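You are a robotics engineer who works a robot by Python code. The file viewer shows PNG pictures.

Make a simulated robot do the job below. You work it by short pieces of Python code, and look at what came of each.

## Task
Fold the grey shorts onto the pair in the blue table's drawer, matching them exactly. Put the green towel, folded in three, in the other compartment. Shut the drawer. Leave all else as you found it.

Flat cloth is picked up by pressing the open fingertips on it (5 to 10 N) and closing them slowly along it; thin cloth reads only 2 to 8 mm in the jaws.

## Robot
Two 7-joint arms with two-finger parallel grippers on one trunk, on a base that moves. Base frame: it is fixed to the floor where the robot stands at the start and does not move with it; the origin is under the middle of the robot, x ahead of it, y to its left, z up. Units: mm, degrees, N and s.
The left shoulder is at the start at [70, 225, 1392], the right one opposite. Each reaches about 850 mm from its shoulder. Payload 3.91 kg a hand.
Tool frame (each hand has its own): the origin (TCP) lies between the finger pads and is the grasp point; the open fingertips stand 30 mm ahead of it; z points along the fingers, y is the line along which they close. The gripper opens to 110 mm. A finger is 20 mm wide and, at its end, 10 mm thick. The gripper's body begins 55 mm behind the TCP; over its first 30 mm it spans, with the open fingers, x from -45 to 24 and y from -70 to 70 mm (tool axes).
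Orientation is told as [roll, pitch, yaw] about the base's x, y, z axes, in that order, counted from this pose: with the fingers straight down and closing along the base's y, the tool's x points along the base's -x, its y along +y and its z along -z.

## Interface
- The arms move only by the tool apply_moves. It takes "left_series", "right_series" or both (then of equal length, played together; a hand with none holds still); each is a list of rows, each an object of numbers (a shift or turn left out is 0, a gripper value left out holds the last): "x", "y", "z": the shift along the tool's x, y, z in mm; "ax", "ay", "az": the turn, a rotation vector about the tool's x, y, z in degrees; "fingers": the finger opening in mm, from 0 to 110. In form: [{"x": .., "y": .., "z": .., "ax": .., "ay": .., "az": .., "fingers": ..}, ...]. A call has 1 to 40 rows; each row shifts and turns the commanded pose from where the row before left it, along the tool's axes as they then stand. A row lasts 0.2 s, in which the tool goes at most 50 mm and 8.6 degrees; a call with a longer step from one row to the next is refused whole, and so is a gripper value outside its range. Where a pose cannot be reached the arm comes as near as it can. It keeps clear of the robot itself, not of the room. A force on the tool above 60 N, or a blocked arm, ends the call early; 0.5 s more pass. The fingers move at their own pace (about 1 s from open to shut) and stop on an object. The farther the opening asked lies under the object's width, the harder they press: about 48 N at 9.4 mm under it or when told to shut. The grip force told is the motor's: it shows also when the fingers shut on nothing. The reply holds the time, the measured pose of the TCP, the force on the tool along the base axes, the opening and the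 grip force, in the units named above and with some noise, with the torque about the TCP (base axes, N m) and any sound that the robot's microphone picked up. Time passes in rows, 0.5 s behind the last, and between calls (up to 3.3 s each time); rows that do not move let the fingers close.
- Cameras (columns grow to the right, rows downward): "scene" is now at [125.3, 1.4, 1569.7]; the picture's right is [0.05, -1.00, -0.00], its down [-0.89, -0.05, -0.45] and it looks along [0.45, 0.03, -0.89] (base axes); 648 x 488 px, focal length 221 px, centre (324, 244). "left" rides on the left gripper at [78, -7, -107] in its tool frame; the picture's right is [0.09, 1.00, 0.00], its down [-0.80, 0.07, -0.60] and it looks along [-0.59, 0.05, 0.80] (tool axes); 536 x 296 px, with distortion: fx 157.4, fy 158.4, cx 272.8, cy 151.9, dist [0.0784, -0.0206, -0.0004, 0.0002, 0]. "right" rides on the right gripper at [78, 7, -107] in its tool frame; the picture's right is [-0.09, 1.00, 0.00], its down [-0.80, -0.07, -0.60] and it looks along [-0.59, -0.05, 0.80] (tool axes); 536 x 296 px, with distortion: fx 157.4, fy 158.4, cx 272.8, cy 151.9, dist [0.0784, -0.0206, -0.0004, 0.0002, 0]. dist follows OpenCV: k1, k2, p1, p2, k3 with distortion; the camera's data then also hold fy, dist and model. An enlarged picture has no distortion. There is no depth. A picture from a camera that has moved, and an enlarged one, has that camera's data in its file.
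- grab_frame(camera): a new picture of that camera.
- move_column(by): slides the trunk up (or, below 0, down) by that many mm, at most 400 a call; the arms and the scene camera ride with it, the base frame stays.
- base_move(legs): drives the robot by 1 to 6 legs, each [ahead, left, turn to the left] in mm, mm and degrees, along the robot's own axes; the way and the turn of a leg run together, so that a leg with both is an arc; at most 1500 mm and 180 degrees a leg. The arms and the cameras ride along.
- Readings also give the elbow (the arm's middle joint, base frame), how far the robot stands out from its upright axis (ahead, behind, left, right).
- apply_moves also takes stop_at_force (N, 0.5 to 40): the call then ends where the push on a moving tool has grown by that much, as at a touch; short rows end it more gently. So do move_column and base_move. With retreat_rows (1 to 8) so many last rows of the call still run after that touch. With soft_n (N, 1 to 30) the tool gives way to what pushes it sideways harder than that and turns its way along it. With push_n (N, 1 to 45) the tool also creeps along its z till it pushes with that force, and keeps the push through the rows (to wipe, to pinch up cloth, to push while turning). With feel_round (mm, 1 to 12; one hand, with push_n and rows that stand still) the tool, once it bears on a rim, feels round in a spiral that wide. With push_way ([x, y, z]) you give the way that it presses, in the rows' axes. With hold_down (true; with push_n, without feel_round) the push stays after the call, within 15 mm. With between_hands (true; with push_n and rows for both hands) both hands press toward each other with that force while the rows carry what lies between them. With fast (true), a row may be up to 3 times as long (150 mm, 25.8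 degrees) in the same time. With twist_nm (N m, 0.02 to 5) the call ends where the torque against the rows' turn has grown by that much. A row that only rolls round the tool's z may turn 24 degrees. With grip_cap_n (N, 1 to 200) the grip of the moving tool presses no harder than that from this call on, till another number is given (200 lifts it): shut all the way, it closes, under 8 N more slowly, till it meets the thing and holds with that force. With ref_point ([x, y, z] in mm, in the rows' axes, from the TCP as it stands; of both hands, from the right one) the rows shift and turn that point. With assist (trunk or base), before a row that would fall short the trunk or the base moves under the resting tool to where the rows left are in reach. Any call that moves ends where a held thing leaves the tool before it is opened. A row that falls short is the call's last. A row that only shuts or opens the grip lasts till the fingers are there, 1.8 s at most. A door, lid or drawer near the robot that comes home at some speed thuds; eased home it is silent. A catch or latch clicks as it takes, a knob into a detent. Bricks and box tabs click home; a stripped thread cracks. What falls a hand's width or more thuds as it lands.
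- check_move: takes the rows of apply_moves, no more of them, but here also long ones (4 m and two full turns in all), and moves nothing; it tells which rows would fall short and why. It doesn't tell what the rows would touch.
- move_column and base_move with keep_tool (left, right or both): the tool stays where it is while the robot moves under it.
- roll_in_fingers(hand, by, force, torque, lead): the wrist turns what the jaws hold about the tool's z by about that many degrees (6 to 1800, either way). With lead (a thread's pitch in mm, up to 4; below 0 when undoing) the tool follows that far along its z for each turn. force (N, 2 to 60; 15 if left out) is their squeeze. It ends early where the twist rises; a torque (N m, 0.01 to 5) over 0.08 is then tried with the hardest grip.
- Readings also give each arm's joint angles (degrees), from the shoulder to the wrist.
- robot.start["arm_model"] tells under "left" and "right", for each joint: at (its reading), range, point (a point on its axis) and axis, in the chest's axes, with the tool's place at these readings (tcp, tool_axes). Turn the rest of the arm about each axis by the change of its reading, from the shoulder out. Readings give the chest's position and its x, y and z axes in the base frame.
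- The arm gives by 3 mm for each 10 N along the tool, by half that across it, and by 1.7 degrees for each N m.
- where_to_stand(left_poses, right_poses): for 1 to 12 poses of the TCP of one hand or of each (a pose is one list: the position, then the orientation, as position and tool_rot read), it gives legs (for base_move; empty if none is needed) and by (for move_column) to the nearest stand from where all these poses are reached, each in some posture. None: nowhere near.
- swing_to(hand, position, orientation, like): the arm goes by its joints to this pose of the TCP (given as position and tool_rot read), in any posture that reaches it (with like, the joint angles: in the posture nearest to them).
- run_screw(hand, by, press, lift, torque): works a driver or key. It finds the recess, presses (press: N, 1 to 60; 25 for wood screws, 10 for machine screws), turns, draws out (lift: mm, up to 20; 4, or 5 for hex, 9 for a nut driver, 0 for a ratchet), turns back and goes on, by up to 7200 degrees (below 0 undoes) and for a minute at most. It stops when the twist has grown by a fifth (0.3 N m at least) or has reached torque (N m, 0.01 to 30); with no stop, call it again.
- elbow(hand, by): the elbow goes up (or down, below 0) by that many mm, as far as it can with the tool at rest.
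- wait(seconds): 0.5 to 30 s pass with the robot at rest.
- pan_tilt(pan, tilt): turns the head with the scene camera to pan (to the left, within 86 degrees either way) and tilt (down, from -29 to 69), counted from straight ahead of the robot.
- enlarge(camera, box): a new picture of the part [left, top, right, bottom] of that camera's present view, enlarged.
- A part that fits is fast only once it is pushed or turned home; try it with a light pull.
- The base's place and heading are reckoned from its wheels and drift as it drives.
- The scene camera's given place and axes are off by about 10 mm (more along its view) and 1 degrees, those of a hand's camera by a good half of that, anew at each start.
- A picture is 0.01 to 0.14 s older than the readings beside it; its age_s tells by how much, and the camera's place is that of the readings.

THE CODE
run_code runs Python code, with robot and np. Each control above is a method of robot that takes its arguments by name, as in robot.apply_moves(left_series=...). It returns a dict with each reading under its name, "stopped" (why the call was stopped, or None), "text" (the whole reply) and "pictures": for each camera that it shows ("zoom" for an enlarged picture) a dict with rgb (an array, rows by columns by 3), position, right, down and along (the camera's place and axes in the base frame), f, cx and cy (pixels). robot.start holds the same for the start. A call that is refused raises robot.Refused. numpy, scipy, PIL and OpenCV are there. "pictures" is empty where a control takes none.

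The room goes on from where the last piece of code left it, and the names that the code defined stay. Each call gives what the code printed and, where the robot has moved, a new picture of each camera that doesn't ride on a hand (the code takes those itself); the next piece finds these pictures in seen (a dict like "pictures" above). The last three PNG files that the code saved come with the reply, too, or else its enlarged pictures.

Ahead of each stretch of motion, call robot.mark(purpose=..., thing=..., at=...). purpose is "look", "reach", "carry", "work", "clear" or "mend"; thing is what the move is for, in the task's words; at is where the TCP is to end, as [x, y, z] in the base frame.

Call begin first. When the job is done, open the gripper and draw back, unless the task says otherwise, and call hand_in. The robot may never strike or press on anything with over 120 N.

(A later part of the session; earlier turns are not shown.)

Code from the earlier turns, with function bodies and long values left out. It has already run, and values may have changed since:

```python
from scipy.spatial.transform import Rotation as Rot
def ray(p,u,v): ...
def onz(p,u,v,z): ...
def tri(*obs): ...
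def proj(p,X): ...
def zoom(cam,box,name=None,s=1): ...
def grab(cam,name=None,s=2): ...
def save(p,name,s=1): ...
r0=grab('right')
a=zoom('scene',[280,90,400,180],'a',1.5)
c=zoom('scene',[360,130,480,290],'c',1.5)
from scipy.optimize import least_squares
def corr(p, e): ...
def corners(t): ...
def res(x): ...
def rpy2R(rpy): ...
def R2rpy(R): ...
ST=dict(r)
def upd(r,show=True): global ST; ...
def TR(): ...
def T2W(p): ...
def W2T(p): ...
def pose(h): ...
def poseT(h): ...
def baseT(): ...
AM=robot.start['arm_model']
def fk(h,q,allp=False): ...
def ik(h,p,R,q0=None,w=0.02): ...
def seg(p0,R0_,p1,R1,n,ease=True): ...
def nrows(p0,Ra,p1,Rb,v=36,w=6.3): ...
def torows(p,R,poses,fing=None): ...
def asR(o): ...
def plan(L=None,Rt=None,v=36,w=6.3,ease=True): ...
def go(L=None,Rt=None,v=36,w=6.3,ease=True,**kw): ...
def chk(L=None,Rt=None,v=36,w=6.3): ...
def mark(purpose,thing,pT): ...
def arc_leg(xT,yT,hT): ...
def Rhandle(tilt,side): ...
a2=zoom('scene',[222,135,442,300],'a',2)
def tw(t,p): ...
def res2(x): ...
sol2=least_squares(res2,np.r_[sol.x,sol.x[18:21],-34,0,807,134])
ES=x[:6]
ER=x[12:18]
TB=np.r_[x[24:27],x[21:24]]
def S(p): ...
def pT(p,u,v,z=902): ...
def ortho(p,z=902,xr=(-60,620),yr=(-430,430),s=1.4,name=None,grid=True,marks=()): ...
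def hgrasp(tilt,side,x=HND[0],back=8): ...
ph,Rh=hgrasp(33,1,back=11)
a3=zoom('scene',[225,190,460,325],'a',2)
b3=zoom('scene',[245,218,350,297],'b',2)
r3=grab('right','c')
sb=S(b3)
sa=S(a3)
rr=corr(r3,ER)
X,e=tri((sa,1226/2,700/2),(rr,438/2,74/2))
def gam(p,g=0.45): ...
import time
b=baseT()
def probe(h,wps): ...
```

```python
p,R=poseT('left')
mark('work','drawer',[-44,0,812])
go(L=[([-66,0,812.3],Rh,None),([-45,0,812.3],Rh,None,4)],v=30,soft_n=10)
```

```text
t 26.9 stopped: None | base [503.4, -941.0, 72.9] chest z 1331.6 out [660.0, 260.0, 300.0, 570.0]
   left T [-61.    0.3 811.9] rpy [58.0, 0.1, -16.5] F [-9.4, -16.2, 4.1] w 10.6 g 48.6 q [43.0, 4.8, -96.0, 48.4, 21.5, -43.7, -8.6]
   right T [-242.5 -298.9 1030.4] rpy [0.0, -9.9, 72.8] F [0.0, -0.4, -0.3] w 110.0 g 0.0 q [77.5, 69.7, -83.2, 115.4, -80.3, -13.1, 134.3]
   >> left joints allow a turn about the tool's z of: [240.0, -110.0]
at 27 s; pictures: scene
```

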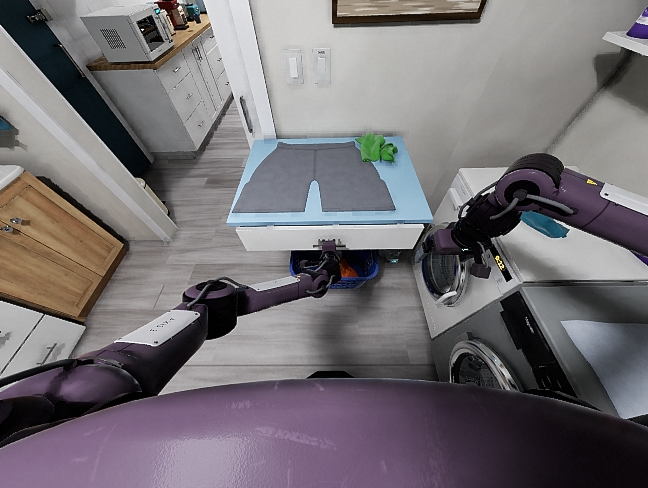

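```python
def Rz(a): return Rot.from_euler('z',a,degrees=True).as_matrix()
def tochest(pT_,RT,b,cz):
    Rb=Rz(b[2]);return Rb.T@(np.array(pT_,float)-[b[0],b[1],0])-[3.2,0,cz],Rb.T@asR(RT)
def segd(a,b,c,d):
    t=np.linspace(0,1,9)[:,None];P=a+(b-a)*t;Q=c+(d-c)*t
    return np.linalg.norm(P[:,None]-Q[None],axis=2).min()
def caps(h,q):
    p,R,P=fk(h,q,True)
    return [(P[1],P[3],58),(P[3],P[4],48),(P[4],P[5],50),(P[5],p-R[:,2]*90,48),(p-R[:,2]*70+R[:,1]*45,p-R[:,2]*70-R[:,1]*45,35),(p-R[:,2]*107,p-R[:,2]*107+R[:,0]*80,22),(p-R[:,2]*50,p+R[:,2]*20,20)]
def chestd(h,q):
    m=1e9
    for a,b_,r_ in caps(h,q)[1:]:
        for t in np.linspace(0,1,6):
            x=a+(b_-a)*t;d=np.maximum(np.abs(x-[10,0,-80])-[140,150,170],0);m=min(m,np.linalg.norm(d)-r_)
    return m
def armd(ql,qr): return min(segd(a,b_,c_,d)-r1-r2 for a,b_,r1 in caps('left',ql) for c_,d,r2 in caps('right',qr))
def margin(h,q):
    lo,hi=np.array(AM[h]['range']).T;return np.minimum(q-lo,hi-q).min()
print('right zero-pose axes');
for h in('left','right'):
    for q in ([30,30,0,90,0,0,0],[30,30,-45,90,0,0,0],[30,30,-45,90,30,0,0],[30,30,-45,90,0,-60,0]):
        p,R,P=fk(h,q,True);print(h,q,'elbow',P[3].round(),'wrist',P[5].round(),'z',R[:,2].round(2),'x',R[:,0].round(2))
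```

```text
right zero-pose axes
left [30, 30, 0, 90, 0, 0, 0] elbow [ 213.  377. -215.] wrist [533. 387. -49.] z [0.86 0.   0.5 ] x [ 0.44  0.5  -0.75]
left [30, 30, -45, 90, 0, 0, 0] elbow [ 212.  365. -224.] wrist [ 504.  154. -220.] z [ 0.79 -0.61  0.05] x [ 0.44  0.5  -0.75]
left [30, 30, -45, 90, 30, 0, 0] elbow [ 212.  365. -224.] wrist [ 513.  183. -196.] z [ 0.9  -0.22  0.37] x [ 0.44  0.5  -0.75]
left [30, 30, -45, 90, 0, -60, 0] elbow [ 212.  365. -224.] wrist [ 504.  154. -220.] z [ 0.77  0.13 -0.62] x [-0.47  0.78 -0.42]
right [30, 30, 0, 90, 0, 0, 0] elbow [ 213. -373. -214.] wrist [ 533. -383.  -47.] z [0.86 0.   0.5 ] x [ 0.44 -0.5  -0.75]
right [30, 30, -45, 90, 0, 0, 0] elbow [ 212. -361. -223.] wrist [ 504. -151. -220.] z [0.79 0.61 0.05] x [ 0.44 -0.5  -0.75]
right [30, 30, -45, 90, 30, 0, 0] elbow [ 212. -361. -223.] wrist [ 513. -180. -196.] z [0.9  0.22 0.37] x [ 0.44 -0.5  -0.75]
right [30, 30, -45, 90, 0, -60, 0] elbow [ 212. -361. -223.] wrist [ 504. -151. -220.] z [ 0.77 -0.13 -0.62] x [-0.47 -0.78 -0.42]
at 27 s; pictures: none, as the robot has not moved
```

```python
_AX={h:np.array(AM[h]['axis'])/np.linalg.norm(AM[h]['axis'],axis=1)[:,None] for h in AM};_PT={h:np.array(AM[h]['point']) for h in AM}
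def rod(a,t):
    K=np.array([[0,-a[2],a[1]],[a[2],0,-a[0]],[-a[1],a[0],0]]);return np.eye(3)+np.sin(t)*K+(1-np.cos(t))*K@K
def fk2(h,q):
    m=AM[h];Rr=np.eye(3);t=np.zeros(3);P=[];A=[]
    for i in range(7):
        pt=_PT[h][i];P.append(Rr@pt+t);A.append(Rr@_AX[h][i])
        Ri=rod(_AX[h][i],np.radians(q[i]-m['at'][i]));t=t+Rr@(pt-Ri@pt);Rr=Rr@Ri
    return Rr@np.array(m['tcp'])+t,Rr@np.array(m['tool_axes']).T,np.array(P),np.array(A)
def fk(h,q,allp=False):
    o=fk2(h,q);return o[:3] if allp else o[:2]
def ik(h,p,R,q0,it=40):
    lo,hi=np.array(AM[h]['range']).T;q=np.array(q0,float)
    for k in range(it):
        a,b_,P,A=fk2(h,q);M=R@b_.T;e=np.r_[p-a,Rot.from_matrix(M).as_rotvec()*200]
        if np.linalg.norm(e)<0.3: break
        J=np.r_[np.cross(A,a-P).T,A.T*200]
        e*=min(1,80/np.linalg.norm(e))
        Wt=np.where(((q<=lo+4.01)|(q>=hi-4.01)),0.15,1.)
        dq=Wt*(J.T@np.linalg.solve((J*Wt)@J.T+np.eye(6)*60,e));q=np.clip(q+np.degrees(dq),lo+4,hi-4)
    a,b_=fk(h,q);return q,np.linalg.norm(a-p),np.degrees(Rot.from_matrix(b_@R.T).magnitude())
SEEDS=[[20,10,-20,80,0,-80,20],[35,30,-45,80,-20,-75,40],[55,50,-65,80,-40,-60,70],[60,10,-70,80,-50,-50,50]]
def sols(h,pT_,RT,b,cz):
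    p,R=tochest(pT_,RT,b,cz);o=[]
    for s in SEEDS:
        q,e,ea=ik(h,p,R,s)
        if e<1.5 and ea<1: o.append(q)
    return o
def best(pl,Rl,pr,Rr_,b,cz):
    bs=(-999,None,None)
    for ql in sols('left',pl,Rl,b,cz):
        for qr in sols('right',pr,Rr_,b,cz):
            sc=min(margin('left',ql)*2,margin('right',qr)*2,armd(ql,qr),chestd('left',ql),chestd('right',qr))
            if sc>bs[0]: bs=(sc,ql,qr)
    return bs
t0=time.time()
for cz in(1330,1270):
  for hd in(0,-15,-30):
    for by in(-230,-150):
        sc,ql,qr=best([495,-125,927],[0,-25,0],[75,-245,930],[0,0,0],[-275,by,hd],cz)
        print('start',cz,hd,by,round(sc),None if ql is None else (ql.round(),qr.round()))
    for by in(130,210,290):
        sc,ql,qr=best([495,255,940],[-25,-25,0],[75,375,945],[-25,0,0],[-275,by,hd],cz)
        print('   end',cz,hd,by,round(sc),None if ql is None else (ql.round(),qr.round()))
print(time.time()-t0,rpy2R([-25,0,0])[:,2])
```

```text
start 1330 0 -230 -999 None
start 1330 0 -150 -999 None
   end 1330 0 130 -999 None
   end 1330 0 210 -999 None
   end 1330 0 290 -999 None
start 1330 -15 -230 -16 (array([ 41.,   7.,  -2.,  49.,  -3., -66.,  16.]), array([   5.,   -5.,  -48.,  100.,    2., -107.,   31.]))
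start 1330 -15 -150 -19 (array([ 47.,   2., -11.,  39.,   1., -63.,  22.]), array([  -1.,   -0.,  -36.,  108.,   -2., -108.,   23.]))
   end 1330 -15 130 -999 None
   end 1330 -15 210 -999 None
   end 1330 -15 290 -999 None
start 1330 -30 -230 -26 (array([ 25.,  15.,  17.,  68.,  -5., -72.,  14.]), array([   8.,  -14.,  -57.,   89.,   -1., -105.,   28.]))
start 1330 -30 -150 -19 (array([ 30.,  13.,   6.,  64.,   0., -72.,  20.]), array([   6.,   -8.,  -46.,   96.,   -5., -106.,   21.]))
   end 1330 -30 130 -999 None
   end 1330 -30 210 -999 None
   end 1330 -30 290 -999 None
start 1270 0 -230 -999 None
start 1270 0 -150 -999 None
   end 1270 0 130 -999 None
   end 1270 0 210 -999 None
   end 1270 0 290 -999 None
start 1270 -15 -230 -999 None
start 1270 -15 -150 -999 None
   end 1270 -15 130 -999 None
   end 1270 -15 210 -999 None
   end 1270 -15 290 -999 None
start 1270 -30 -230 -999 None
start 1270 -30 -150 -999 None
   end 1270 -30 130 -999 None
   end 1270 -30 210 -999 None
   end 1270 -30 290 -999 None
3.2935898303985596 [ 0.   -0.42 -0.91]
at 27 s; pictures: none, as the robot has not moved
```

```python
save(gam(r0,0.5)['rgb'][0:80,230:470],'a',5)
for u,v in[(325,2),(355,14),(385,2),(273,0),(300,0)]: print((u,v),onz(r0,u,v,0).round(),onz(r0,u,v,300).round())
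save(gam(zoom('scene',[290,355,370,395]),0.45),'b',1.5)
for cz in(1390,1330):
  for hd,bys in((-30,(-50,50,130)),(-45,(50,130,210))):
    for by in bys:
        sc,ql,qr=best([495,-125,927],[0,-20,0],[75,-245,930],[0,0,0],[-250,by,hd],cz)
        print('start',cz,hd,by,round(sc),None if ql is None else (ql.round(),qr.round()))
    for by in(400,500,600):
        sc,ql,qr=best([495,255,940],[-25,-20,0],[75,375,945],[-25,0,0],[-230,by,hd],cz)
        print('   end',cz,hd,by,round(sc),None if ql is None else (ql.round(),qr.round()))
```

```text
(325, 2) [252. -57.   0.] [ 275. -131.  300.]
(355, 14) [313. 101.   0.] [319. -16. 300.]
(385, 2) [284. 237.   0.] [298.  83. 300.]
(273, 0) [ 220. -314.    0.] [ 252. -318.  300.]
(300, 0) [ 233. -181.    0.] [ 261. -221.  300.]
start 1390 -30 -50 8 (array([ 39.,   6.,  -5.,  43.,   5., -65.,  26.]), array([ 58.,  16., -89.,  88., -80., -30., 129.]))
start 1390 -30 50 -999 None
start 1390 -30 130 -999 None
   end 1390 -30 400 -999 None
   end 1390 -30 500 7 (array([ 54.,  -5.,  12.,  18.,  -4., -43.,  22.]), array([  19.,    5.,  -73.,   93.,    2., -111.,   37.]))
   end 1390 -30 600 -999 None
start 1390 -45 50 8 (array([ 35.,  12.,   1.,  47.,   8., -68.,  30.]), array([ 59.,   7., -84.,  69., -80., -29., 103.]))
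start 1390 -45 130 8 (array([ 60.,   7., -10.,   7.,   3., -53.,  43.]), array([ 58.,  11., -76.,  62., -80., -31.,  89.]))
start 1390 -45 210 -999 None
   end 1390 -45 400 -999 None
   end 1390 -45 500 -6 (array([ 32.,  13.,   9.,  51., -28., -52.,  54.]), array([  22.,   -6.,  -80.,   83.,   -1., -107.,   33.]))
   end 1390 -45 600 18 (array([ 55.,   3.,  16.,  17.,  -1., -42.,  27.]), array([  22.,    4.,  -70.,   89.,   -4., -103.,   25.]))
start 1330 -30 -50 8 (array([ 37.,   7.,  -5.,  55.,   5., -75.,  25.]), array([ 73.,  16., -97.,  97., -80., -17., 140.]))
start 1330 -30 50 8 (array([ 54.,  -1., -12.,  28.,   8., -66.,  32.]), array([ 71.,  30., -92.,  96., -80., -17., 125.]))
start 1330 -30 130 -999 None
   end 1330 -30 400 -999 None
   end 1330 -30 500 -999 None
   end 1330 -30 600 -999 None
start 1330 -45 50 8 (array([ 34.,  13.,   1.,  58.,   9., -78.,  29.]), array([ 74.,   8., -95.,  80., -80., -15., 115.]))
start 1330 -45 130 8 (array([ 49.,   8.,  -7.,  37.,  11., -71.,  34.]), array([ 73.,  14., -91.,  72., -80., -14., 102.]))
start 1330 -45 210 -999 None
   end 1330 -45 400 -999 None
   end 1330 -45 500 -999 None
   end 1330 -45 600 -999 None
at 27 s; pictures: a.png, b.png
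```

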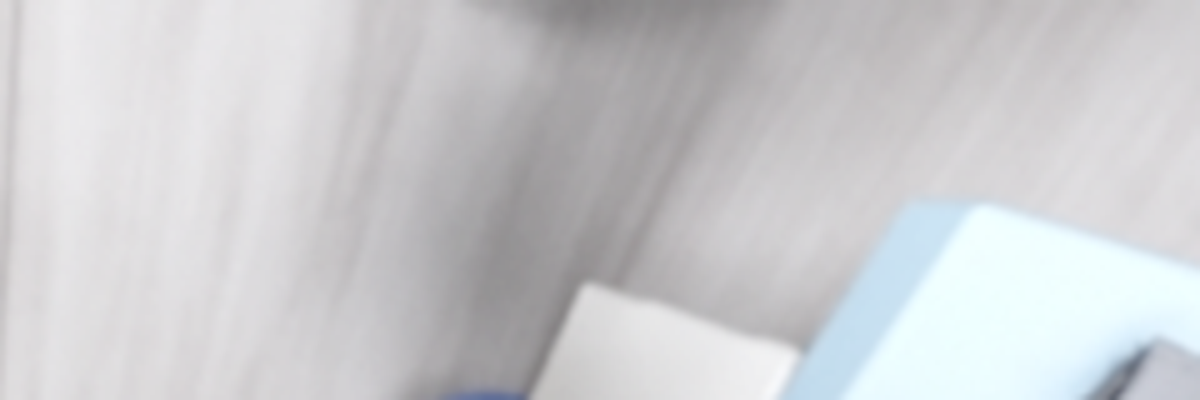

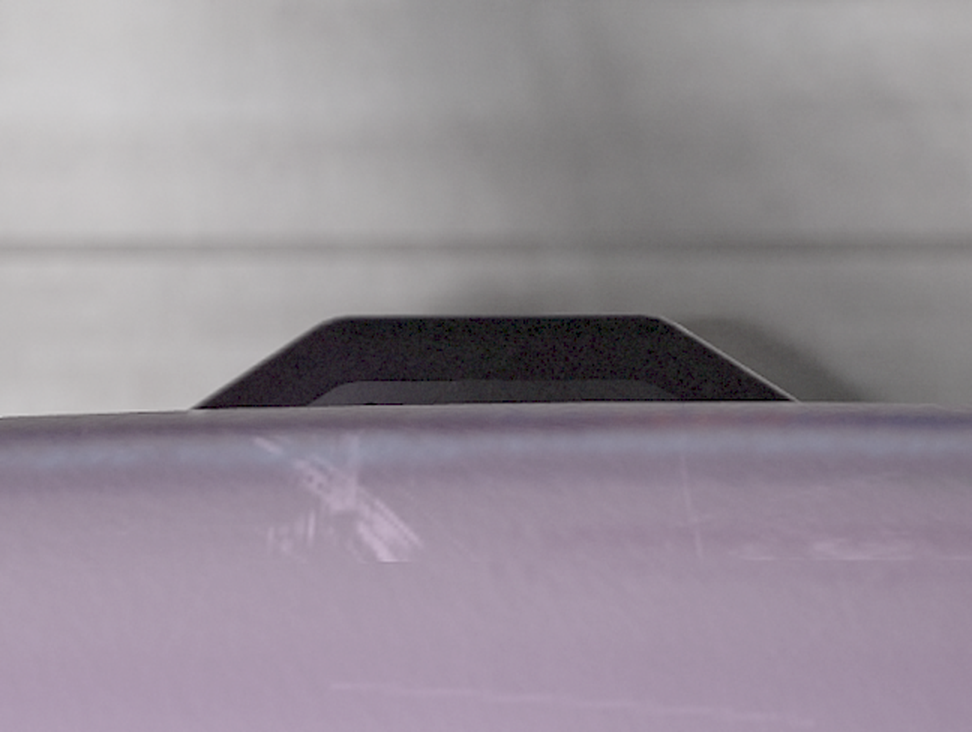

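```python
b=baseT();B=np.array([b[0],b[1],0])
import re
def probe(h,wps,v=15):
    s=plan(**{'L' if h=='left' else 'Rt':wps},v=200,w=40,ease=False)
    rows=s[h+'_series']
    p,R=poseT(h);P=[]
    for r_ in rows:
        p=p+R@np.array([r_['x'],r_['y'],r_['z']]);R=R@Rot.from_rotvec(np.radians([r_['ax'],r_['ay'],r_['az']])).as_matrix();P.append(p)
    t=robot.check_move(**s)['text']
    m=re.search(r'\(row (\d+): (.*?short by .*? degrees)',t)
    return (m.group(2),(P[int(m.group(1))-1]-B).round(0)) if m else t
for z in (800,):
    for y in (0,-60):
        print(z,y,probe('right',[(B+[330,-250,z],[0,0,0],None),(B+[300,y,z],[0,0,0],None),(B+[-60,y,z],[0,0,0],None,24)]))
    for x in (60,0,-80,-160):
        print(z,x,probe('right',[(B+[330,-300,z],[0,0,0],None),(B+[x,-300,z],[0,0,0],None),(B+[x,0,z],[0,0,0],None,20)]))
```

```text
800 0 ("the arm would meet the robot's body; short by 15.0 mm and 0.0 degrees", array([ 30.,   0., 800.]))
800 -60 ("the arm would meet the robot's body; short by 15.0 mm and 0.0 degrees", array([ 30., -60., 800.]))
800 60 every row is in reach
800 0 ("the arm would meet the robot's body; short by 4.0 mm and 0.0 degrees", array([   0., -105.,  800.]))
800 -80 ("the arm would meet the robot's body; short by 7.0 mm and 0.0 degrees", array([ -80., -150.,  800.]))
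800 -160 ("the arm would meet the robot's body; short by 7.0 mm and 0.0 degrees", array([-160., -150.,  800.]))
at 27 s; pictures: scene
```

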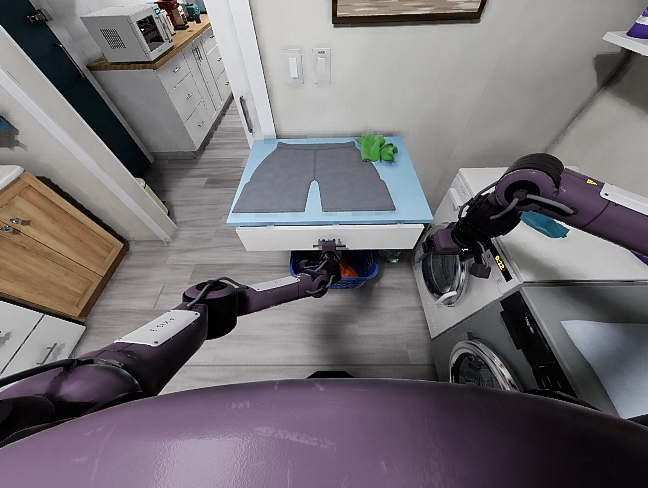

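```python
def tcp(tip,o):
    R=asR(o);return np.array(tip,float)-R[:,2]*30,R
def relpose(p,R,b1,cz1):
    """table pose seen from stand b1 -> the same arm pose at the present stand"""
    b=baseT();M=Rz(b[2])@Rz(b1[2]).T
    return M@(np.array(p)-[b1[0],b1[1],0])+[b[0],b[1],ST['chest position'][2]-cz1],M@asR(R)
def rotabout(b,c_,a):
    v=Rz(a)[:2,:2]@(np.array(b[:2])-c_)+c_;return np.array([v[0],v[1],b[2]+a])
def fold1(b0,cz,ang=-28,pf=-28,pn=0):
    cx=490+80/np.tan(np.radians(-ang/2));b1=rotabout(b0,np.array([cx,60.]),ang)
    dn=(cx-80)*np.tan(np.radians(-ang/2))
    Ls=[(tcp([490,-106,960],[0,pf,0]),b0),(tcp([490,-106,904],[0,pf,0]),b0),(tcp([490,-20,1000],[-5,pf,0]),b0),(tcp([490,196,922],[-25,pf+5,0]),b1)]
    Rs=[(tcp([80,-221,960],[0,pn,0]),b0),(tcp([80,-221,904],[0,pn,0]),b0),(tcp([80,60-dn,1035],[-10,pn-20,0]),b0),(tcp([80,311,922],[-25,pn,0]),b1)]
    return Ls,Rs,b1
for cz in(1400,1440):
  for b0 in([-240,0,-30],[-240,60,-35],[-240,-60,-25]):
    Ls,Rs,b1=fold1(b0,cz);print(cz,b0,b1)
    for (pl,bb),(pr,_) in zip(Ls[1:],Rs[1:]):
        sc,ql,qr=best(*pl,*pr,bb,cz);print('    ',round(sc),None if ql is None else (ql.round(),qr.round(),round(armd(ql,qr)),round(chestd('right',qr))))
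    L=[relpose(*pp,bb,cz)+(None,) for pp,bb in Ls];Rr_=[relpose(*pp,bb,cz)+(None,) for pp,bb in Rs]
    print('  ',robot.check_move(**plan(L,Rr_,v=70,w=14,ease=False))['text'][:600])
```

```text
1400 [-240, 0, -30] [-145.16  500.37  -58.  ]
     8 (array([ 32.,   7., -16.,  53.,  11., -62.,  32.]), array([ 56.,  20., -86.,  88., -80., -31., 124.]), 168, 159)
     -7 (array([ 20.,   8.,   5.,  82.,   1., -76.,  22.]), array([  15.,   13.,  -66.,  120.,   -2., -104.,   40.]), 107, -7)
     -5 (array([  7.,  14.,  12.,  83., -24., -56.,  67.]), array([  21.,    3.,  -85.,   95.,   -6., -105.,   31.]), 69, -5)
   right hand would fall short: row 13, 14, 15, 16 (row 13: joint 5, 7 at its end (1 is at the shoulder); short by 23.0 mm and 3.0 degrees; another posture of the arm reaches the last pose; with assist the robot looks for a place from which the rows are in reach)
1400 [-240, 60, -35] [-116.99  553.35  -63.  ]
     8 (array([ 35.,   6., -16.,  48.,  13., -61.,  35.]), array([ 56.,  20., -82.,  82., -80., -31., 112.]), 178, 167)
     -4 (array([ 21.,  10.,   2.,  81.,   5., -76.,  25.]), array([  10.,   14.,  -56.,  121.,   -5., -100.,   29.]), 139, -4)
     4 (array([ 10.,  -3.,  22.,  84.,   2., -60.,  33.]), array([  21.,    9.,  -82.,   99.,   -9., -101.,   25.]), 32, 4)
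   right hand would fall short: row 16 (row 16: the arm would meet the robot's body; short by 21.0 mm and 6.0 degrees; another posture of the arm reaches the last pose; with assist the robot looks for a place from which the rows are in reach)
1400 [-240, -60, -25] [-173.33  447.4   -53.  ]
     -2 (array([ 29.,   7., -14.,  57.,   8., -61.,  29.]), array([ -5.,  -3., -26.,  99., -35., -98.,  35.]), 154, -2)
     -7 (array([ 21.,   7.,   8.,  82.,  -3., -75.,  18.]), array([  20.,   10.,  -74.,  117.,    1., -108.,   50.]), 66, -7)
     -11 (array([  9.,  14.,  15.,  80., -30., -55.,  64.]), array([  20.,   -4.,  -87.,   89.,   -4., -107.,   35.]), 28, -11)
   right hand would fall short: row 12, 13, 14, 15, 16 (row 12: joint 5, 7 at its end (1 is at the shoulder); short by 3.0 mm and 1.0 degrees; another posture of the arm reaches the last pose; with assist the robot looks for a place from which the rows are in reach)
1440 [-240, 0, -30] [-145.16  500.37  -58.  ]
     17 (array([ 34.,   5., -16.,  43.,  10., -54.,  34.]), array([  1.,  -1., -23.,  89., -39., -91.,  32.]), 166, 17)
     -1 (array([ 19.,   8.,   4.,  77.,   1., -70.,  23.]), array([ 16.,  16., -70., 116.,   1., -98.,  42.]), 113, -1)
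     0 (array([  7.,  17.,   7.,  76., -21., -49.,  69.]), array([ 21.,   3., -88.,  89.,  -3., -99.,  31.]), 88, 0)
   right hand would fall short: row 13, 15, 16 (row 13: joint 5, 7 at its end (1 is at the shoulder); short by 7.0 mm and 1.0 degrees; another posture of the arm reaches the last pose; with assist the robot looks for a place from which the rows are in reach)
1440 [-240, 60, -35] [-116.99  553.35  -63.  ]
     17 (array([ 38.,   4., -16.,  36.,  12., -53.,  37.]), array([  6.,  -2., -19.,  83., -44., -90.,  28.]), 176, 17)
     5 (array([ 20.,  10.,   1.,  76.,   5., -70.,  26.]), array([ 10.,  17., -60., 117.,  -2., -94.,  31.]), 143, 5)
     13 (array([ 10.,  -2.,  22.,  77.,  -0., -53.,  35.]), array([ 20.,   7., -80.,  92., -27., -96.,  42.]), 38, 13)
   right hand would fall short: row 16 (row 16: the arm would meet the robot's body; short by 10.0 mm and 3.0 degrees; another posture of the arm reaches the last pose; with assist the robot looks for a place from which the rows are in reach)
1440 [-240, -60, -25] [-173.33  447.4   -53.  ]
     13 (array([ 31.,   6., -14.,  47.,   7., -54.,  30.]), array([ -2.,   1., -29.,  93., -33., -91.,  38.]), 152, 13)
     -6 (array([ 20.,   7.,   7.,  77.,  -3., -69.,  19.]), array([  21.,   12.,  -78.,  113.,    4., -102.,   50.]), 76, -6)
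     -6 (array([  9.,  17.,   9.,  73., -27., -47.,  66.]), array([  20.,   -4.,  -90.,   82.,   -1., -101.,   35.]), 49, -6)
   right hand would fall short: row 13, 14, 15, 16 (row 13: joint 5, 7 at its end (1 is at the shoulder); short by 40.0 mm and 6.0 degrees; another posture of the arm reaches the last pose; with assist the robot looks for a place from which the rows are in reach)
at 27 s; pictures: scene
```

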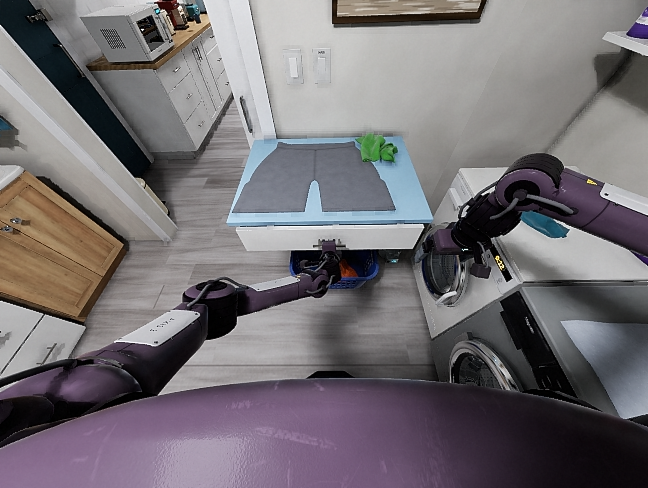

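```python
def fold1(b0,ang=-30,pf=-28,pn=0,df=92,rn=-20,rf=-25):
    cx=490+df/np.tan(np.radians(-ang/2));b1=rotabout(b0,np.array([cx,60.]),ang)
    dn=(cx-80)*np.tan(np.radians(-ang/2))
    Ls=[(tcp([490,-106,960],[0,pf,0]),b0),(tcp([490,-106,904],[0,pf,0]),b0),(tcp([490,60-df,995],[-5,pf,0]),b0),(tcp([490,196,922],[rf,pf+5,0]),b1)]
    Rs=[(tcp([80,-221,960],[0,pn,0]),b0),(tcp([80,-221,904],[0,pn,0]),b0),(tcp([80,60-dn,1035],[-10,pn-15,0]),b0),(tcp([80,311,922],[rn,pn,0]),b1)]
    return Ls,Rs,b1
for cz in(1410,1435):
  for b0 in([-260,80,-35],[-260,110,-40],[-280,60,-40],[-250,140,-42]):
    Ls,Rs,b1=fold1(b0);
    L=[relpose(*pp,bb,cz)+(None,) for pp,bb in Ls];Rr_=[relpose(*pp,bb,cz)+(None,) for pp,bb in Rs]
    print(cz,b0,b1,robot.check_move(**plan(L,Rr_,v=70,w=14,ease=False))['text'][:200])
    for (pl,bb),(pr,_) in zip(Ls[1:],Rs[1:]):
        sc,ql,qr=best(*pl,*pr,bb,cz);print('    ',round(sc),None if ql is None else (ql.round(),qr.round(),round(armd(ql,qr)),round(chestd('right',qr))))
```

```text
1410 [-260, 80, -35] [-103.52  623.99  -65.  ] every row is in reach
     8 (array([ 46.,   3., -16.,  29.,  11., -53.,  37.]), array([ 53.,  18., -75.,  74., -80., -34., 103.]), 175, 162)
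     -2 (array([ 28.,   9.,  -2.,  70.,   6., -72.,  27.]), array([   8.,    8.,  -45.,  114.,   -7., -102.,   19.]), 150, -2)
     18 (array([ 17.,   0.,  14.,  73.,   7., -56.,  37.]), array([ 14.,   9., -59.,  97., -36., -95.,  30.]), 91, 18)
1410 [-260, 110, -40] [-88.52 649.98 -70.  ] every row is in reach
     8 (array([ 45.,   5., -15.,  30.,  12., -54.,  38.]), array([ 53.,  12., -72.,  65., -80., -36.,  94.]), 179, 148)
     3 (array([ 26.,  11.,   0.,  71.,   8., -72.,  28.]), array([   9.,    4.,  -43.,  111.,  -10., -100.,   14.]), 160, 3)
     23 (array([ 15.,   1.,  16.,  75.,   9., -56.,  39.]), array([ 16.,   8., -59.,  95., -39., -93.,  26.]), 104, 23)
1410 [-280, 60, -40] [-130.84  616.67  -70.  ] every row is in reach
     8 (array([ 39.,   9.,  -9.,  38.,  11., -56.,  34.]), array([ 53.,   5., -74.,  62., -80., -37.,  98.]), 168, 131)
     -8 (array([ 24.,  12.,   8.,  73.,   4., -72.,  24.]), array([  14.,    1.,  -52.,  106.,   -7., -101.,   20.]), 131, -8)
     7 (array([ 16.,   2.,  25.,  75.,   3., -56.,  35.]), array([ 19.,   1., -65.,  88., -35., -94.,  29.]), 66, 7)
1410 [-250, 140, -42] [-64.86 670.96 -72.  ] every row is in reach
     8 (array([ 46.,   4., -16.,  27.,  13., -54.,  40.]), array([ 52.,  13., -69.,  63., -80., -37.,  88.]), 184, 149)
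     8 (array([ 26.,  12.,  -2.,  71.,  10., -73.,  30.]), array([ 79.,  16., -96., 103., -80., -30., 135.]), 172, 160)
     31 (array([ 15.,   2.,  13.,  75.,  12., -56.,  41.]), array([ 16.,  10., -56.,  96., -41., -91.,  24.]), 121, 31)
1435 [-260, 80, -35] [-103.52  623.99  -65.  ] every row is in reach
     17 (array([ 53.,   0., -18.,  11.,   9., -43.,  41.]), array([ 11.,  -3., -17.,  79., -45., -90.,  27.]), 176, 17)
     0 (array([ 27.,   9.,  -2.,  66.,   6., -68.,  27.]), array([  8.,   9., -47., 112.,  -6., -98.,  20.]), 153, 0)
     27 (array([ 17.,   0.,  15.,  68.,   6., -52.,  38.]), array([ 17.,  10., -63.,  93., -34., -91.,  32.]), 93, 27)
1435 [-260, 110, -40] [-88.52 649.98 -70.  ] every row is in reach
     11 (array([ 51.,   3., -15.,  15.,  10., -45.,  41.]), array([ 43.,   9., -57.,  60., -79., -50.,  81.]), 179, 115)
     4 (array([ 26.,  11.,  -0.,  68.,   7., -69.,  29.]), array([  8.,   6., -44., 108.,  -9., -96.,  15.]), 161, 4)
     31 (array([ 16.,   1.,  16.,  70.,   8., -52.,  40.]), array([ 19.,   9., -63.,  91., -36., -88.,  28.]), 105, 31)
1435 [-280, 60, -40] [-130.84  616.67  -70.  ] every row is in reach
     12 (array([ 42.,   8.,  -9.,  29.,  10., -50.,  35.]), array([ 42.,   2., -57.,  57., -78., -54.,  84.]), 167, 94)
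     -3 (array([ 24.,  12.,   8.,  69.,   3., -68.,  25.]), array([ 13.,   3., -53., 104.,  -6., -97.,  21.]), 134, -3)
     15 (array([ 16.,   2.,  25.,  70.,   2., -52.,  36.]), array([ 29.,  -5., -69.,  74., -76., -84.,  74.]), 69, 27)
1435 [-250, 140, -42] [-64.86 670.96 -72.  ] every row is in reach
     10 (array([ 56.,   3., -27.,   7.,   0., -44.,  58.]), array([ 19.,  -3., -17.,  68., -49., -87.,  24.]), 195, 16)
     8 (array([ 26.,  11.,  -2.,  68.,  10., -69.,  30.]), array([ 72.,  16., -93., 100., -80., -36., 131.]), 173, 163)
     40 (array([ 15.,   2.,  14.,  71.,  10., -52.,  42.]), array([ 19.,  12., -61.,  92., -38., -86.,  27.]), 121, 40)
at 27 s; pictures: scene
```

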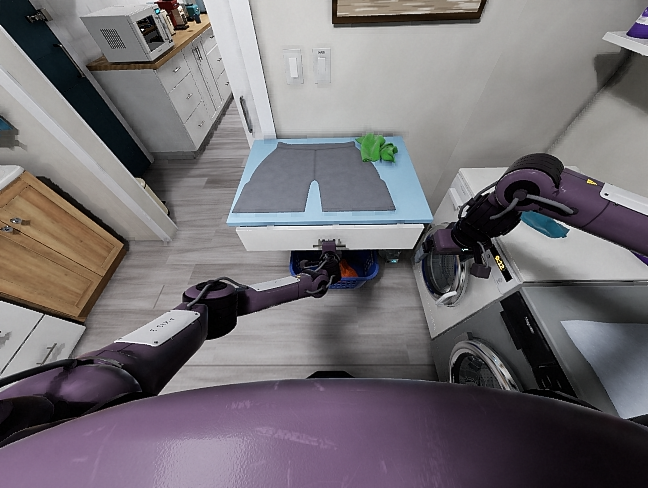

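```python
b0=[-245,100,-38];CZ=1405
p,R=poseT('left')
pr_,Rr_=relpose([310,-50,1020],rpy2R([0,-28,0]),b0,CZ)
Lw=[(p,R,46,2),(p-R[:,2]*55,R,50),(pr_,Rr_,50)]
chk(L=Lw);print(pr_)
mark('clear','drawer handle',pr_)
go(L=Lw)
mark('reach','green towel lying on the shorts',[310,-50,1020])
upd(robot.move_column(by=CZ-ST['chest position'][2]),False)
upd(robot.base_move(legs=[arc_leg(*b0)]))
upd(robot.pan_tilt(pan=25,tilt=58),False)
```

```text
24 rows: every row is in reach
[-152.86  224.93  946.6 ]
t 33.6 stopped: None | base [503.3, -941.0, 72.9] chest z 1331.7 out [570.0, 260.0, 400.0, 570.0]
   left T [-150.6  224.4  944.2] rpy [-0.4, -28.2, 111.8] F [-0.1, -0.9, 0.2] w 49.6 g 0.1 q [17.4, 21.1, -39.7, 96.6, 60.4, -89.6, 16.5]
   right T [-241.5 -299.1 1029.9] rpy [0.0, -9.8, 72.8] F [-0.2, 0.9, -0.5] w 110.0 g 0.0 q [77.4, 70.0, -83.1, 115.8, -80.3, -13.1, 134.4]
   >> left joints allow a turn about the tool's z of: [310.0, -180.0]
t 38.8 stopped: None | base [535.4, -500.9, 33.2] chest z 1405.3 out [570.0, 260.0, 400.0, 570.0]
   left T [ 304.6  -65.8 1017.7] rpy [-0.4, -28.2, 72.2] F [-1.0, -1.3, -1.7] w 49.6 g 0.1 q [17.1, 21.3, -39.4, 97.0, 58.8, -89.6, 17.9]
   right T [ -99.9 -410.8 1103.3] rpy [0.0, -9.8, 33.2] F [1.5, 0.3, 0.8] w 110.0 g 0.2 q [77.5, 70.0, -83.2, 115.9, -80.2, -13.1, 134.4]
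at 40 s; pictures: scene
```

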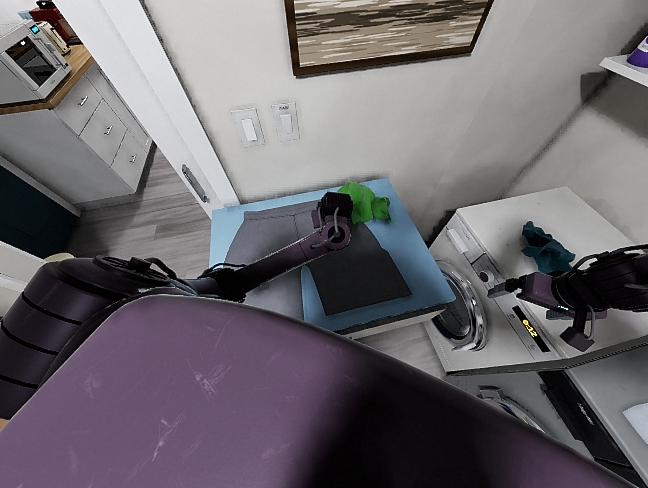

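```python
from scipy.ndimage import map_coordinates,gaussian_filter1d
def boxof(p,pts,m=10):
    uv=proj(p,T2W(pts));lo=uv.min(0)-m;hi=uv.max(0)+m
    return [int(max(0,lo[0])),int(max(0,lo[1])),int(min(648,hi[0])),int(min(488,hi[1]))]
def fit_table(pics,win=35,apply=True):
    global TB
    W,D=TB[3],TB[4]
    for it,wn in enumerate((win,10)):
        obs=[]
        for p in pics:
            cam=W2T(p['position']);im=p['rgb'].astype(float)
            bl=(im[...,2]-im[...,0])/(im.sum(2)/3+12)
            for nm,pts,n in(('F',[(0,y) for y in np.arange(-370,371,10)],(-1,0)),('B',[(D,y) for y in np.arange(-370,371,10)],(1,0)),('L',[(x,W/2) for x in np.arange(20,D-19,10)],(0,1)),('R',[(x,-W/2) for x in np.arange(20,D-19,10)],(0,-1))):
                n=np.array(n,float)
                for q in pts:
                    q=np.array(q);z=ZBOT if (cam[:2]-q)@n>0 else 900
                    t=np.arange(-wn-8,wn+8.1,0.5);P=np.c_[q+t[:,None]*n,np.full(len(t),z)]
                    uv=proj(p,T2W(P))
                    if uv.min()<1 or uv[:,0].max()>im.shape[1]-1 or uv[:,1].max()>im.shape[0]-1: continue
                    v=map_coordinates(bl,[uv[:,1]-0.5,uv[:,0]-0.5],order=1);g=gaussian_filter1d(v,2,order=1)
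                    k=16+np.argmin(g[16:-16])
                    if v[k-12:k-6].mean()>0.22 and v[k+6:k+12].mean()<0.15: obs.append((nm,T2W(P[k])))
        def f(x):
            o=[]
            for nm,P in obs:
                q=Rz(x[2]).T@(P-[x[0],x[1],0]);o.append({'F':-q[0],'B':q[0]-D,'L':q[1]-W/2,'R':-q[1]-W/2}[nm])
            return np.array(o)
        s=least_squares(f,TB[:3],loss='cauchy',f_scale=1.5);old=TB.copy();TB=np.r_[s.x,TB[3:]]
        nms=np.array([o[0] for o in obs])
        print('fit',(s.x-old[:3]).round(2),{k:(int((nms==k).sum()),round(float(np.median(s.fun[nms==k])),1)) for k in 'FBLR' if (nms==k).any()})
    print('base',baseT())
ZBOT=878
def table_pic():
    p=S(grab('scene'));return S(zoom('scene',boxof(p,[[0,400,880],[0,-400,880],[600,400,900],[600,-400,900]],12)))
tp=table_pic();fit_table([tp]);ortho(gam(tp,0.7),name='a');save(tp,'b',1.5);l4=grab('left','c')
```

```text
fit [10.11 -4.12 -1.35] {'F': (44, 8.1), 'B': (65, 0.3), 'L': (26, 2.8), 'R': (55, 0.4)}
fit [-0.1   0.08 -0.01] {'F': (39, 8.0), 'B': (67, 0.4), 'L': (28, 2.5), 'R': (55, 0.5)}
base [-253.71  104.87  -38.22]
at 40 s; pictures: a.png, b.png, c.png
```

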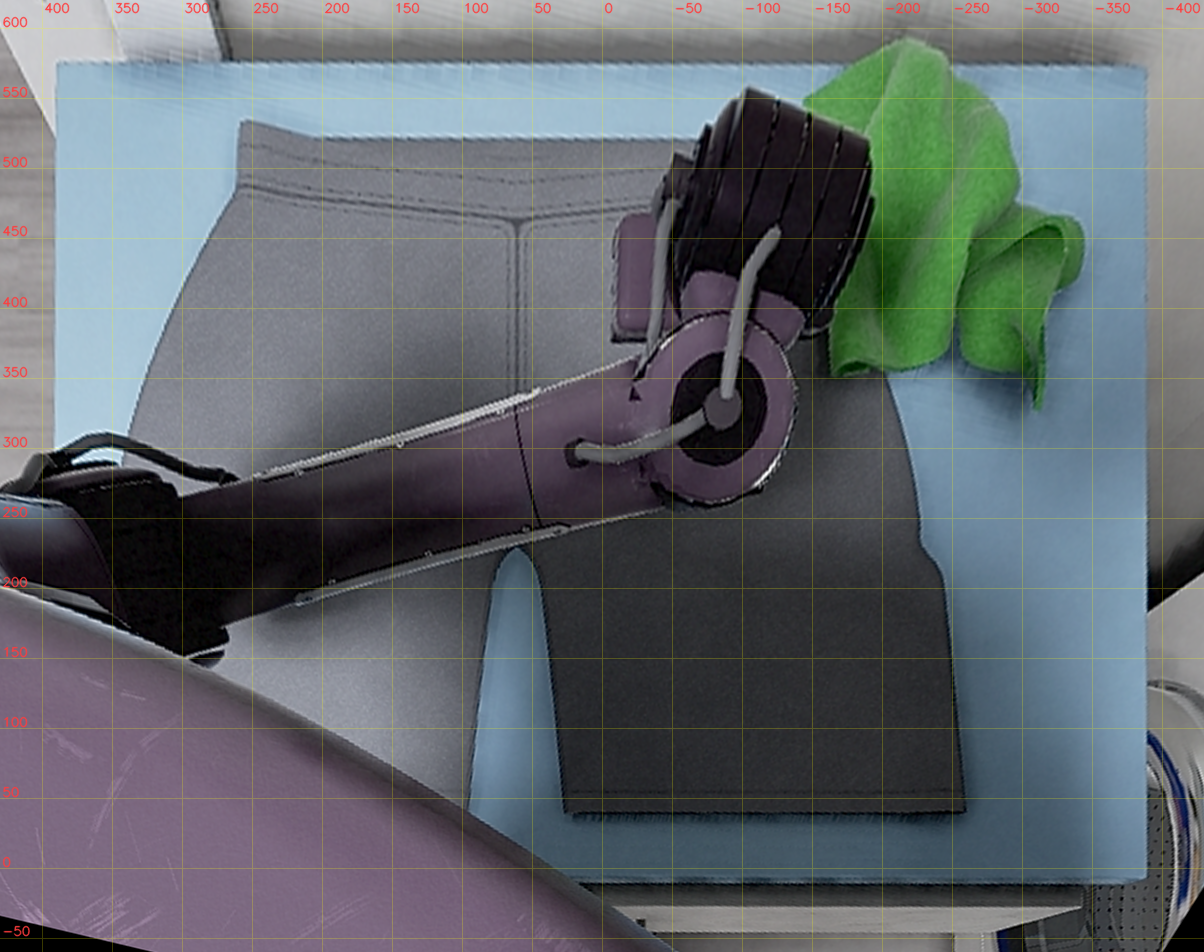

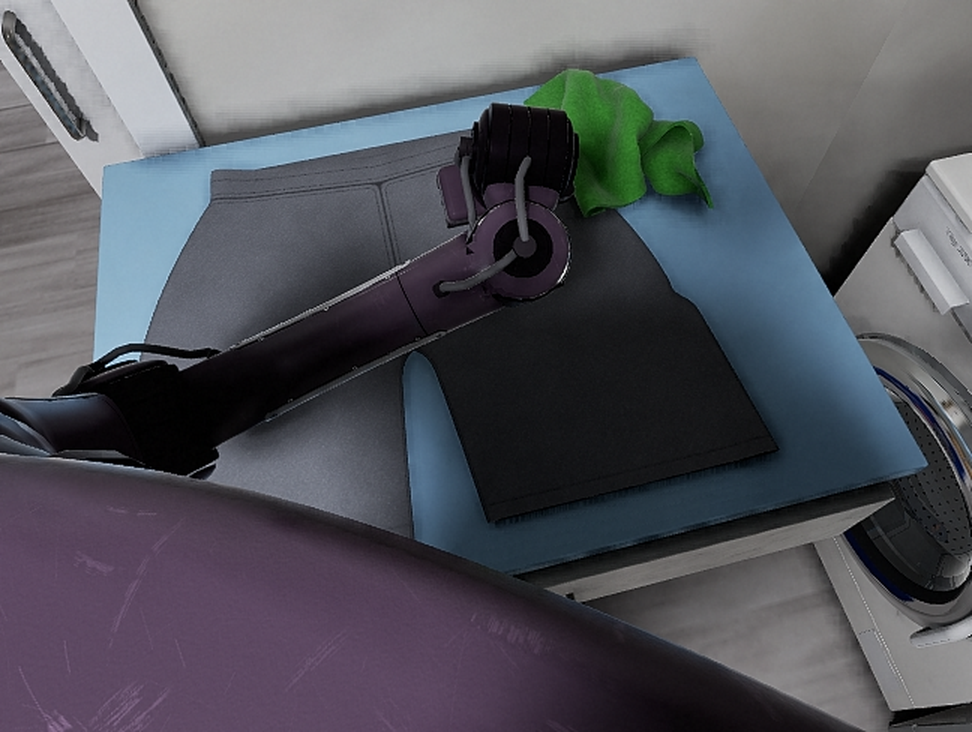

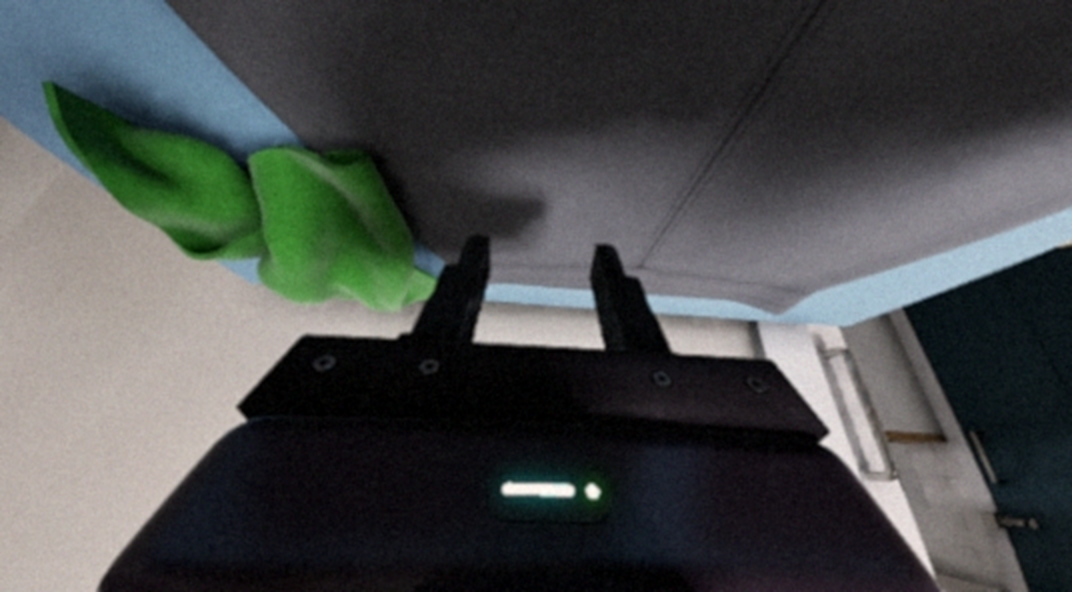

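```python
def S(p):
    q=corr(p,ES);q['raw']=p;return q
tp=table_pic();t3=tp['raw']
feat={'crotch':[(c,0,(186/1.5,235/1.5)),(a2,1,(549/2,332/2)),(t3,2,(414/1.5,351/1.5))],
'hemRo':[(c,0,(474/1.5,50/1.5)),(a2,1,(1003/2,504/2)),(t3,2,(778/1.5,449/1.5))],
'hemRi':[(c,0,(410/1.5,263/1.5)),(a2,1,(593/2,515/2)),(t3,2,(488/1.5,522/1.5))],
'junc':[(a,0,(182/1.5,625/1.5)),(a2,1,(555/2,153/2)),(t3,2,(377/1.5,184/1.5))]}
tobs3=[(t3,(105/1.5,166/1.5),'BL'),(t3,(694/1.5,57/1.5),'BR'),(t3,(927/1.5,465/1.5),'FR')]
f0=np.array([[232,60],[45,-258],[45,25],[467,60.]])
def res3(x):
    o=list(res2(x[:31]));t=[x[18:21],x[24:27],x[31:34]];C=corners(np.r_[x[31:34],x[21:24]])
    for p,uv,n in tobs3: o+=list((proj(corr(p,x[:6]),C[n])[0]-uv)/p['f']/0.0012)
    for i,(k,ob) in enumerate(feat.items()):
        for p,st,uv in ob:
            o+=list((proj(corr(p,x[:6]),tw(t[st],[x[34+2*i],x[35+2*i],x[23]+4]))[0]-uv)/p['f']/0.0015)
    return np.array(o)
sol3=least_squares(res3,np.r_[sol2.x,TB[:3],f0.ravel()]);x=sol3.x
print(x[:18].reshape(3,6),x[18:24],x[24:27],x[27:31],x[31:34],x[34:].reshape(-1,2));print(sol3.fun.round(1))
```

```text
[[-0.03 -1.19  0.9  -1.77 -7.91 -9.36]
 [-0.41  0.22  0.39  1.1   6.81 -3.89]
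 [-0.3  -0.21  0.13 -1.36  4.42  5.86]] [ 730.63 -303.84   71.18  766.52  568.75  904.24] [ 704.32 -294.29   72.83] [-33.55  -0.74 813.   127.93] [ 729.03 -296.93   70.91] [[ 227.67   58.58]
 [  45.03 -255.43]
 [  42.19   24.56]
 [ 453.91   59.35]]
[-1.1  0.4 -0.7 -0.2  1.4 -1.1 -0.9  0.1 -0.8 -1.4  2.9  0.3  0.2 -0.   0.2  0.4  1.1 -0.6 -1.2  0.3  0.5  1.4  0.   0.3 -0.   0.2 -0.  -1.2  0.9 -0.2 -1.
 -0.8 -0.7  0.4  0.6  0.2  1.4 -0.6 -0.5 -0.4  0.2 -0.3  0.9  1.   0.5  0.1 -0.4 -0.7 -3.1 -0.4  2.8  0.1  0.2 -0.5  1.   0.8  0.4 -1.   0.3  0.6  0.6 -0.2
 -0.3 -0.3 -4.6 -1.7  1.8 -2.1  1.3  1.1  0.5  0.1  0.4  0.5 -0.5 -0.7 -2.3  0.2 -0.2  1.5  0.8  0.5 -0.8  0.8 -0.1  0.9  0.6 -0.3  0.1  0.6  0.1  0.8  0.1
 -0.8]
at 40 s; pictures: 094_zoom.png
```

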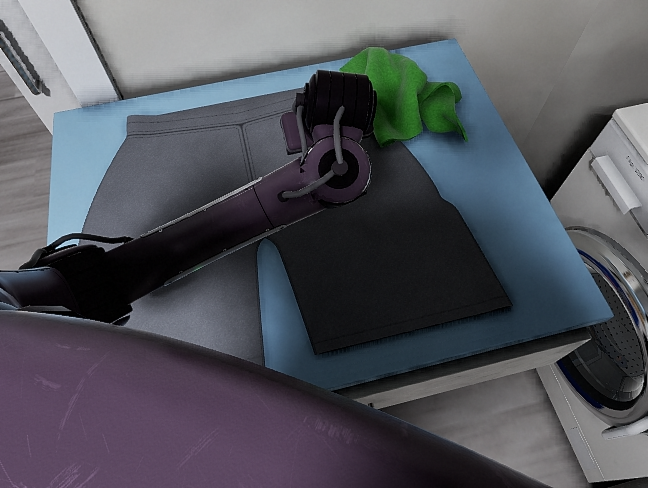

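```python
CAL=[]
def calshot(h,name=None):
    p,R=pose(h);w=ST[h+'_width'];s=S(grab('scene'));uv=proj(s,p+R[:,2]*10)[0]
    z=zoom('scene',[int(uv[0]-40),int(uv[1]-30),int(uv[0]+40),int(uv[1]+30)],name,1.5)
    tips=[p+R[:,2]*30+R[:,1]*sg*(w/2+5) for sg in(1,-1)]
    print(h,'pred tips',proj(S(z),tips)*1.5);return z,tips
zc1,tips1=calshot('right','c')
oL=[0,-28,0];oR=[0,0,0]
Lw=[tcp([378,-110,925],oL)+(50,),tcp([380,-180,918],oL)+(None,5),tcp([470,-115,965],oL)+(None,),tcp([487,-106,945],oL)+(None,)]
pR,RR=poseT('right');pg=tcp([78,-221,950],oR)
Rw=[(pR+(pg[0]-pR)*0.45,[0,-5,-22],50),(pR+(pg[0]-pR)*0.78,[0,-2,-8],None),(pg[0]+[0,0,12],oR,None),pg+(None,)]
chk(Lw,Rw,v=30)
mark('work','green towel, brushed off the shorts',Lw[1][0])
go(Lw[:2],Rw[:2],v=30)
mark('reach','grey shorts',Lw[3][0])
go(Lw[2:],Rw[2:],v=30)
l5=grab('left','a');r5=grab('right','b')
```

```text
right pred tips [[ 74.59 257.66]
 [772.69 515.14]]
16 rows: every row is in reach
t 43.1 stopped: None | base [535.4, -500.8, 33.2] chest z 1404.3 out [700.0, 260.0, 280.0, 430.0]
   left T [ 365.8 -179.6  943.8] rpy [-0.1, -28.0, 71.6] F [-1.4, -0.6, -1.2] w 49.6 g 0.1 q [34.2, -6.2, -23.9, 49.2, 39.1, -63.8, 24.5]
   right T [  41.9 -261.2 1007.1] rpy [-0.1, -2.0, 63.4] F [0.1, -0.7, 0.9] w 50.4 g 0.0 q [79.3, 31.0, -100.8, 95.8, -72.9, -12.2, 123.8]
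   >> left joints allow a turn about the tool's z of: [360.0, -30.0]
   >> right joints allow a turn about the tool's z of: [50.0, -310.0]
t 45.5 stopped: None | base [535.4, -500.8, 33.2] chest z 1405.6 out [740.0, 260.0, 320.0, 380.0]
   left T [ 473.  -106.3  972.3] rpy [-0.2, -28.0, 71.6] F [-1.0, -1.4, 0.2] w 49.6 g 0.0 q [38.6, 1.5, -10.4, 47.9, 28.2, -63.0, 19.2]
   right T [  77.9 -220.4  980.1] rpy [0.0, 0.0, 71.4] F [0.2, -1.1, -0.2] w 50.4 g 0.1 q [77.5, 19.0, -103.4, 85.2, -71.4, -10.6, 117.7]
   >> left joints allow a turn about the tool's z of: [350.0, -200.0]
   >> right joints allow a turn about the tool's z of: [60.0, -310.0]
at 46 s; pictures: scene, c.png, a.png, b.png
```

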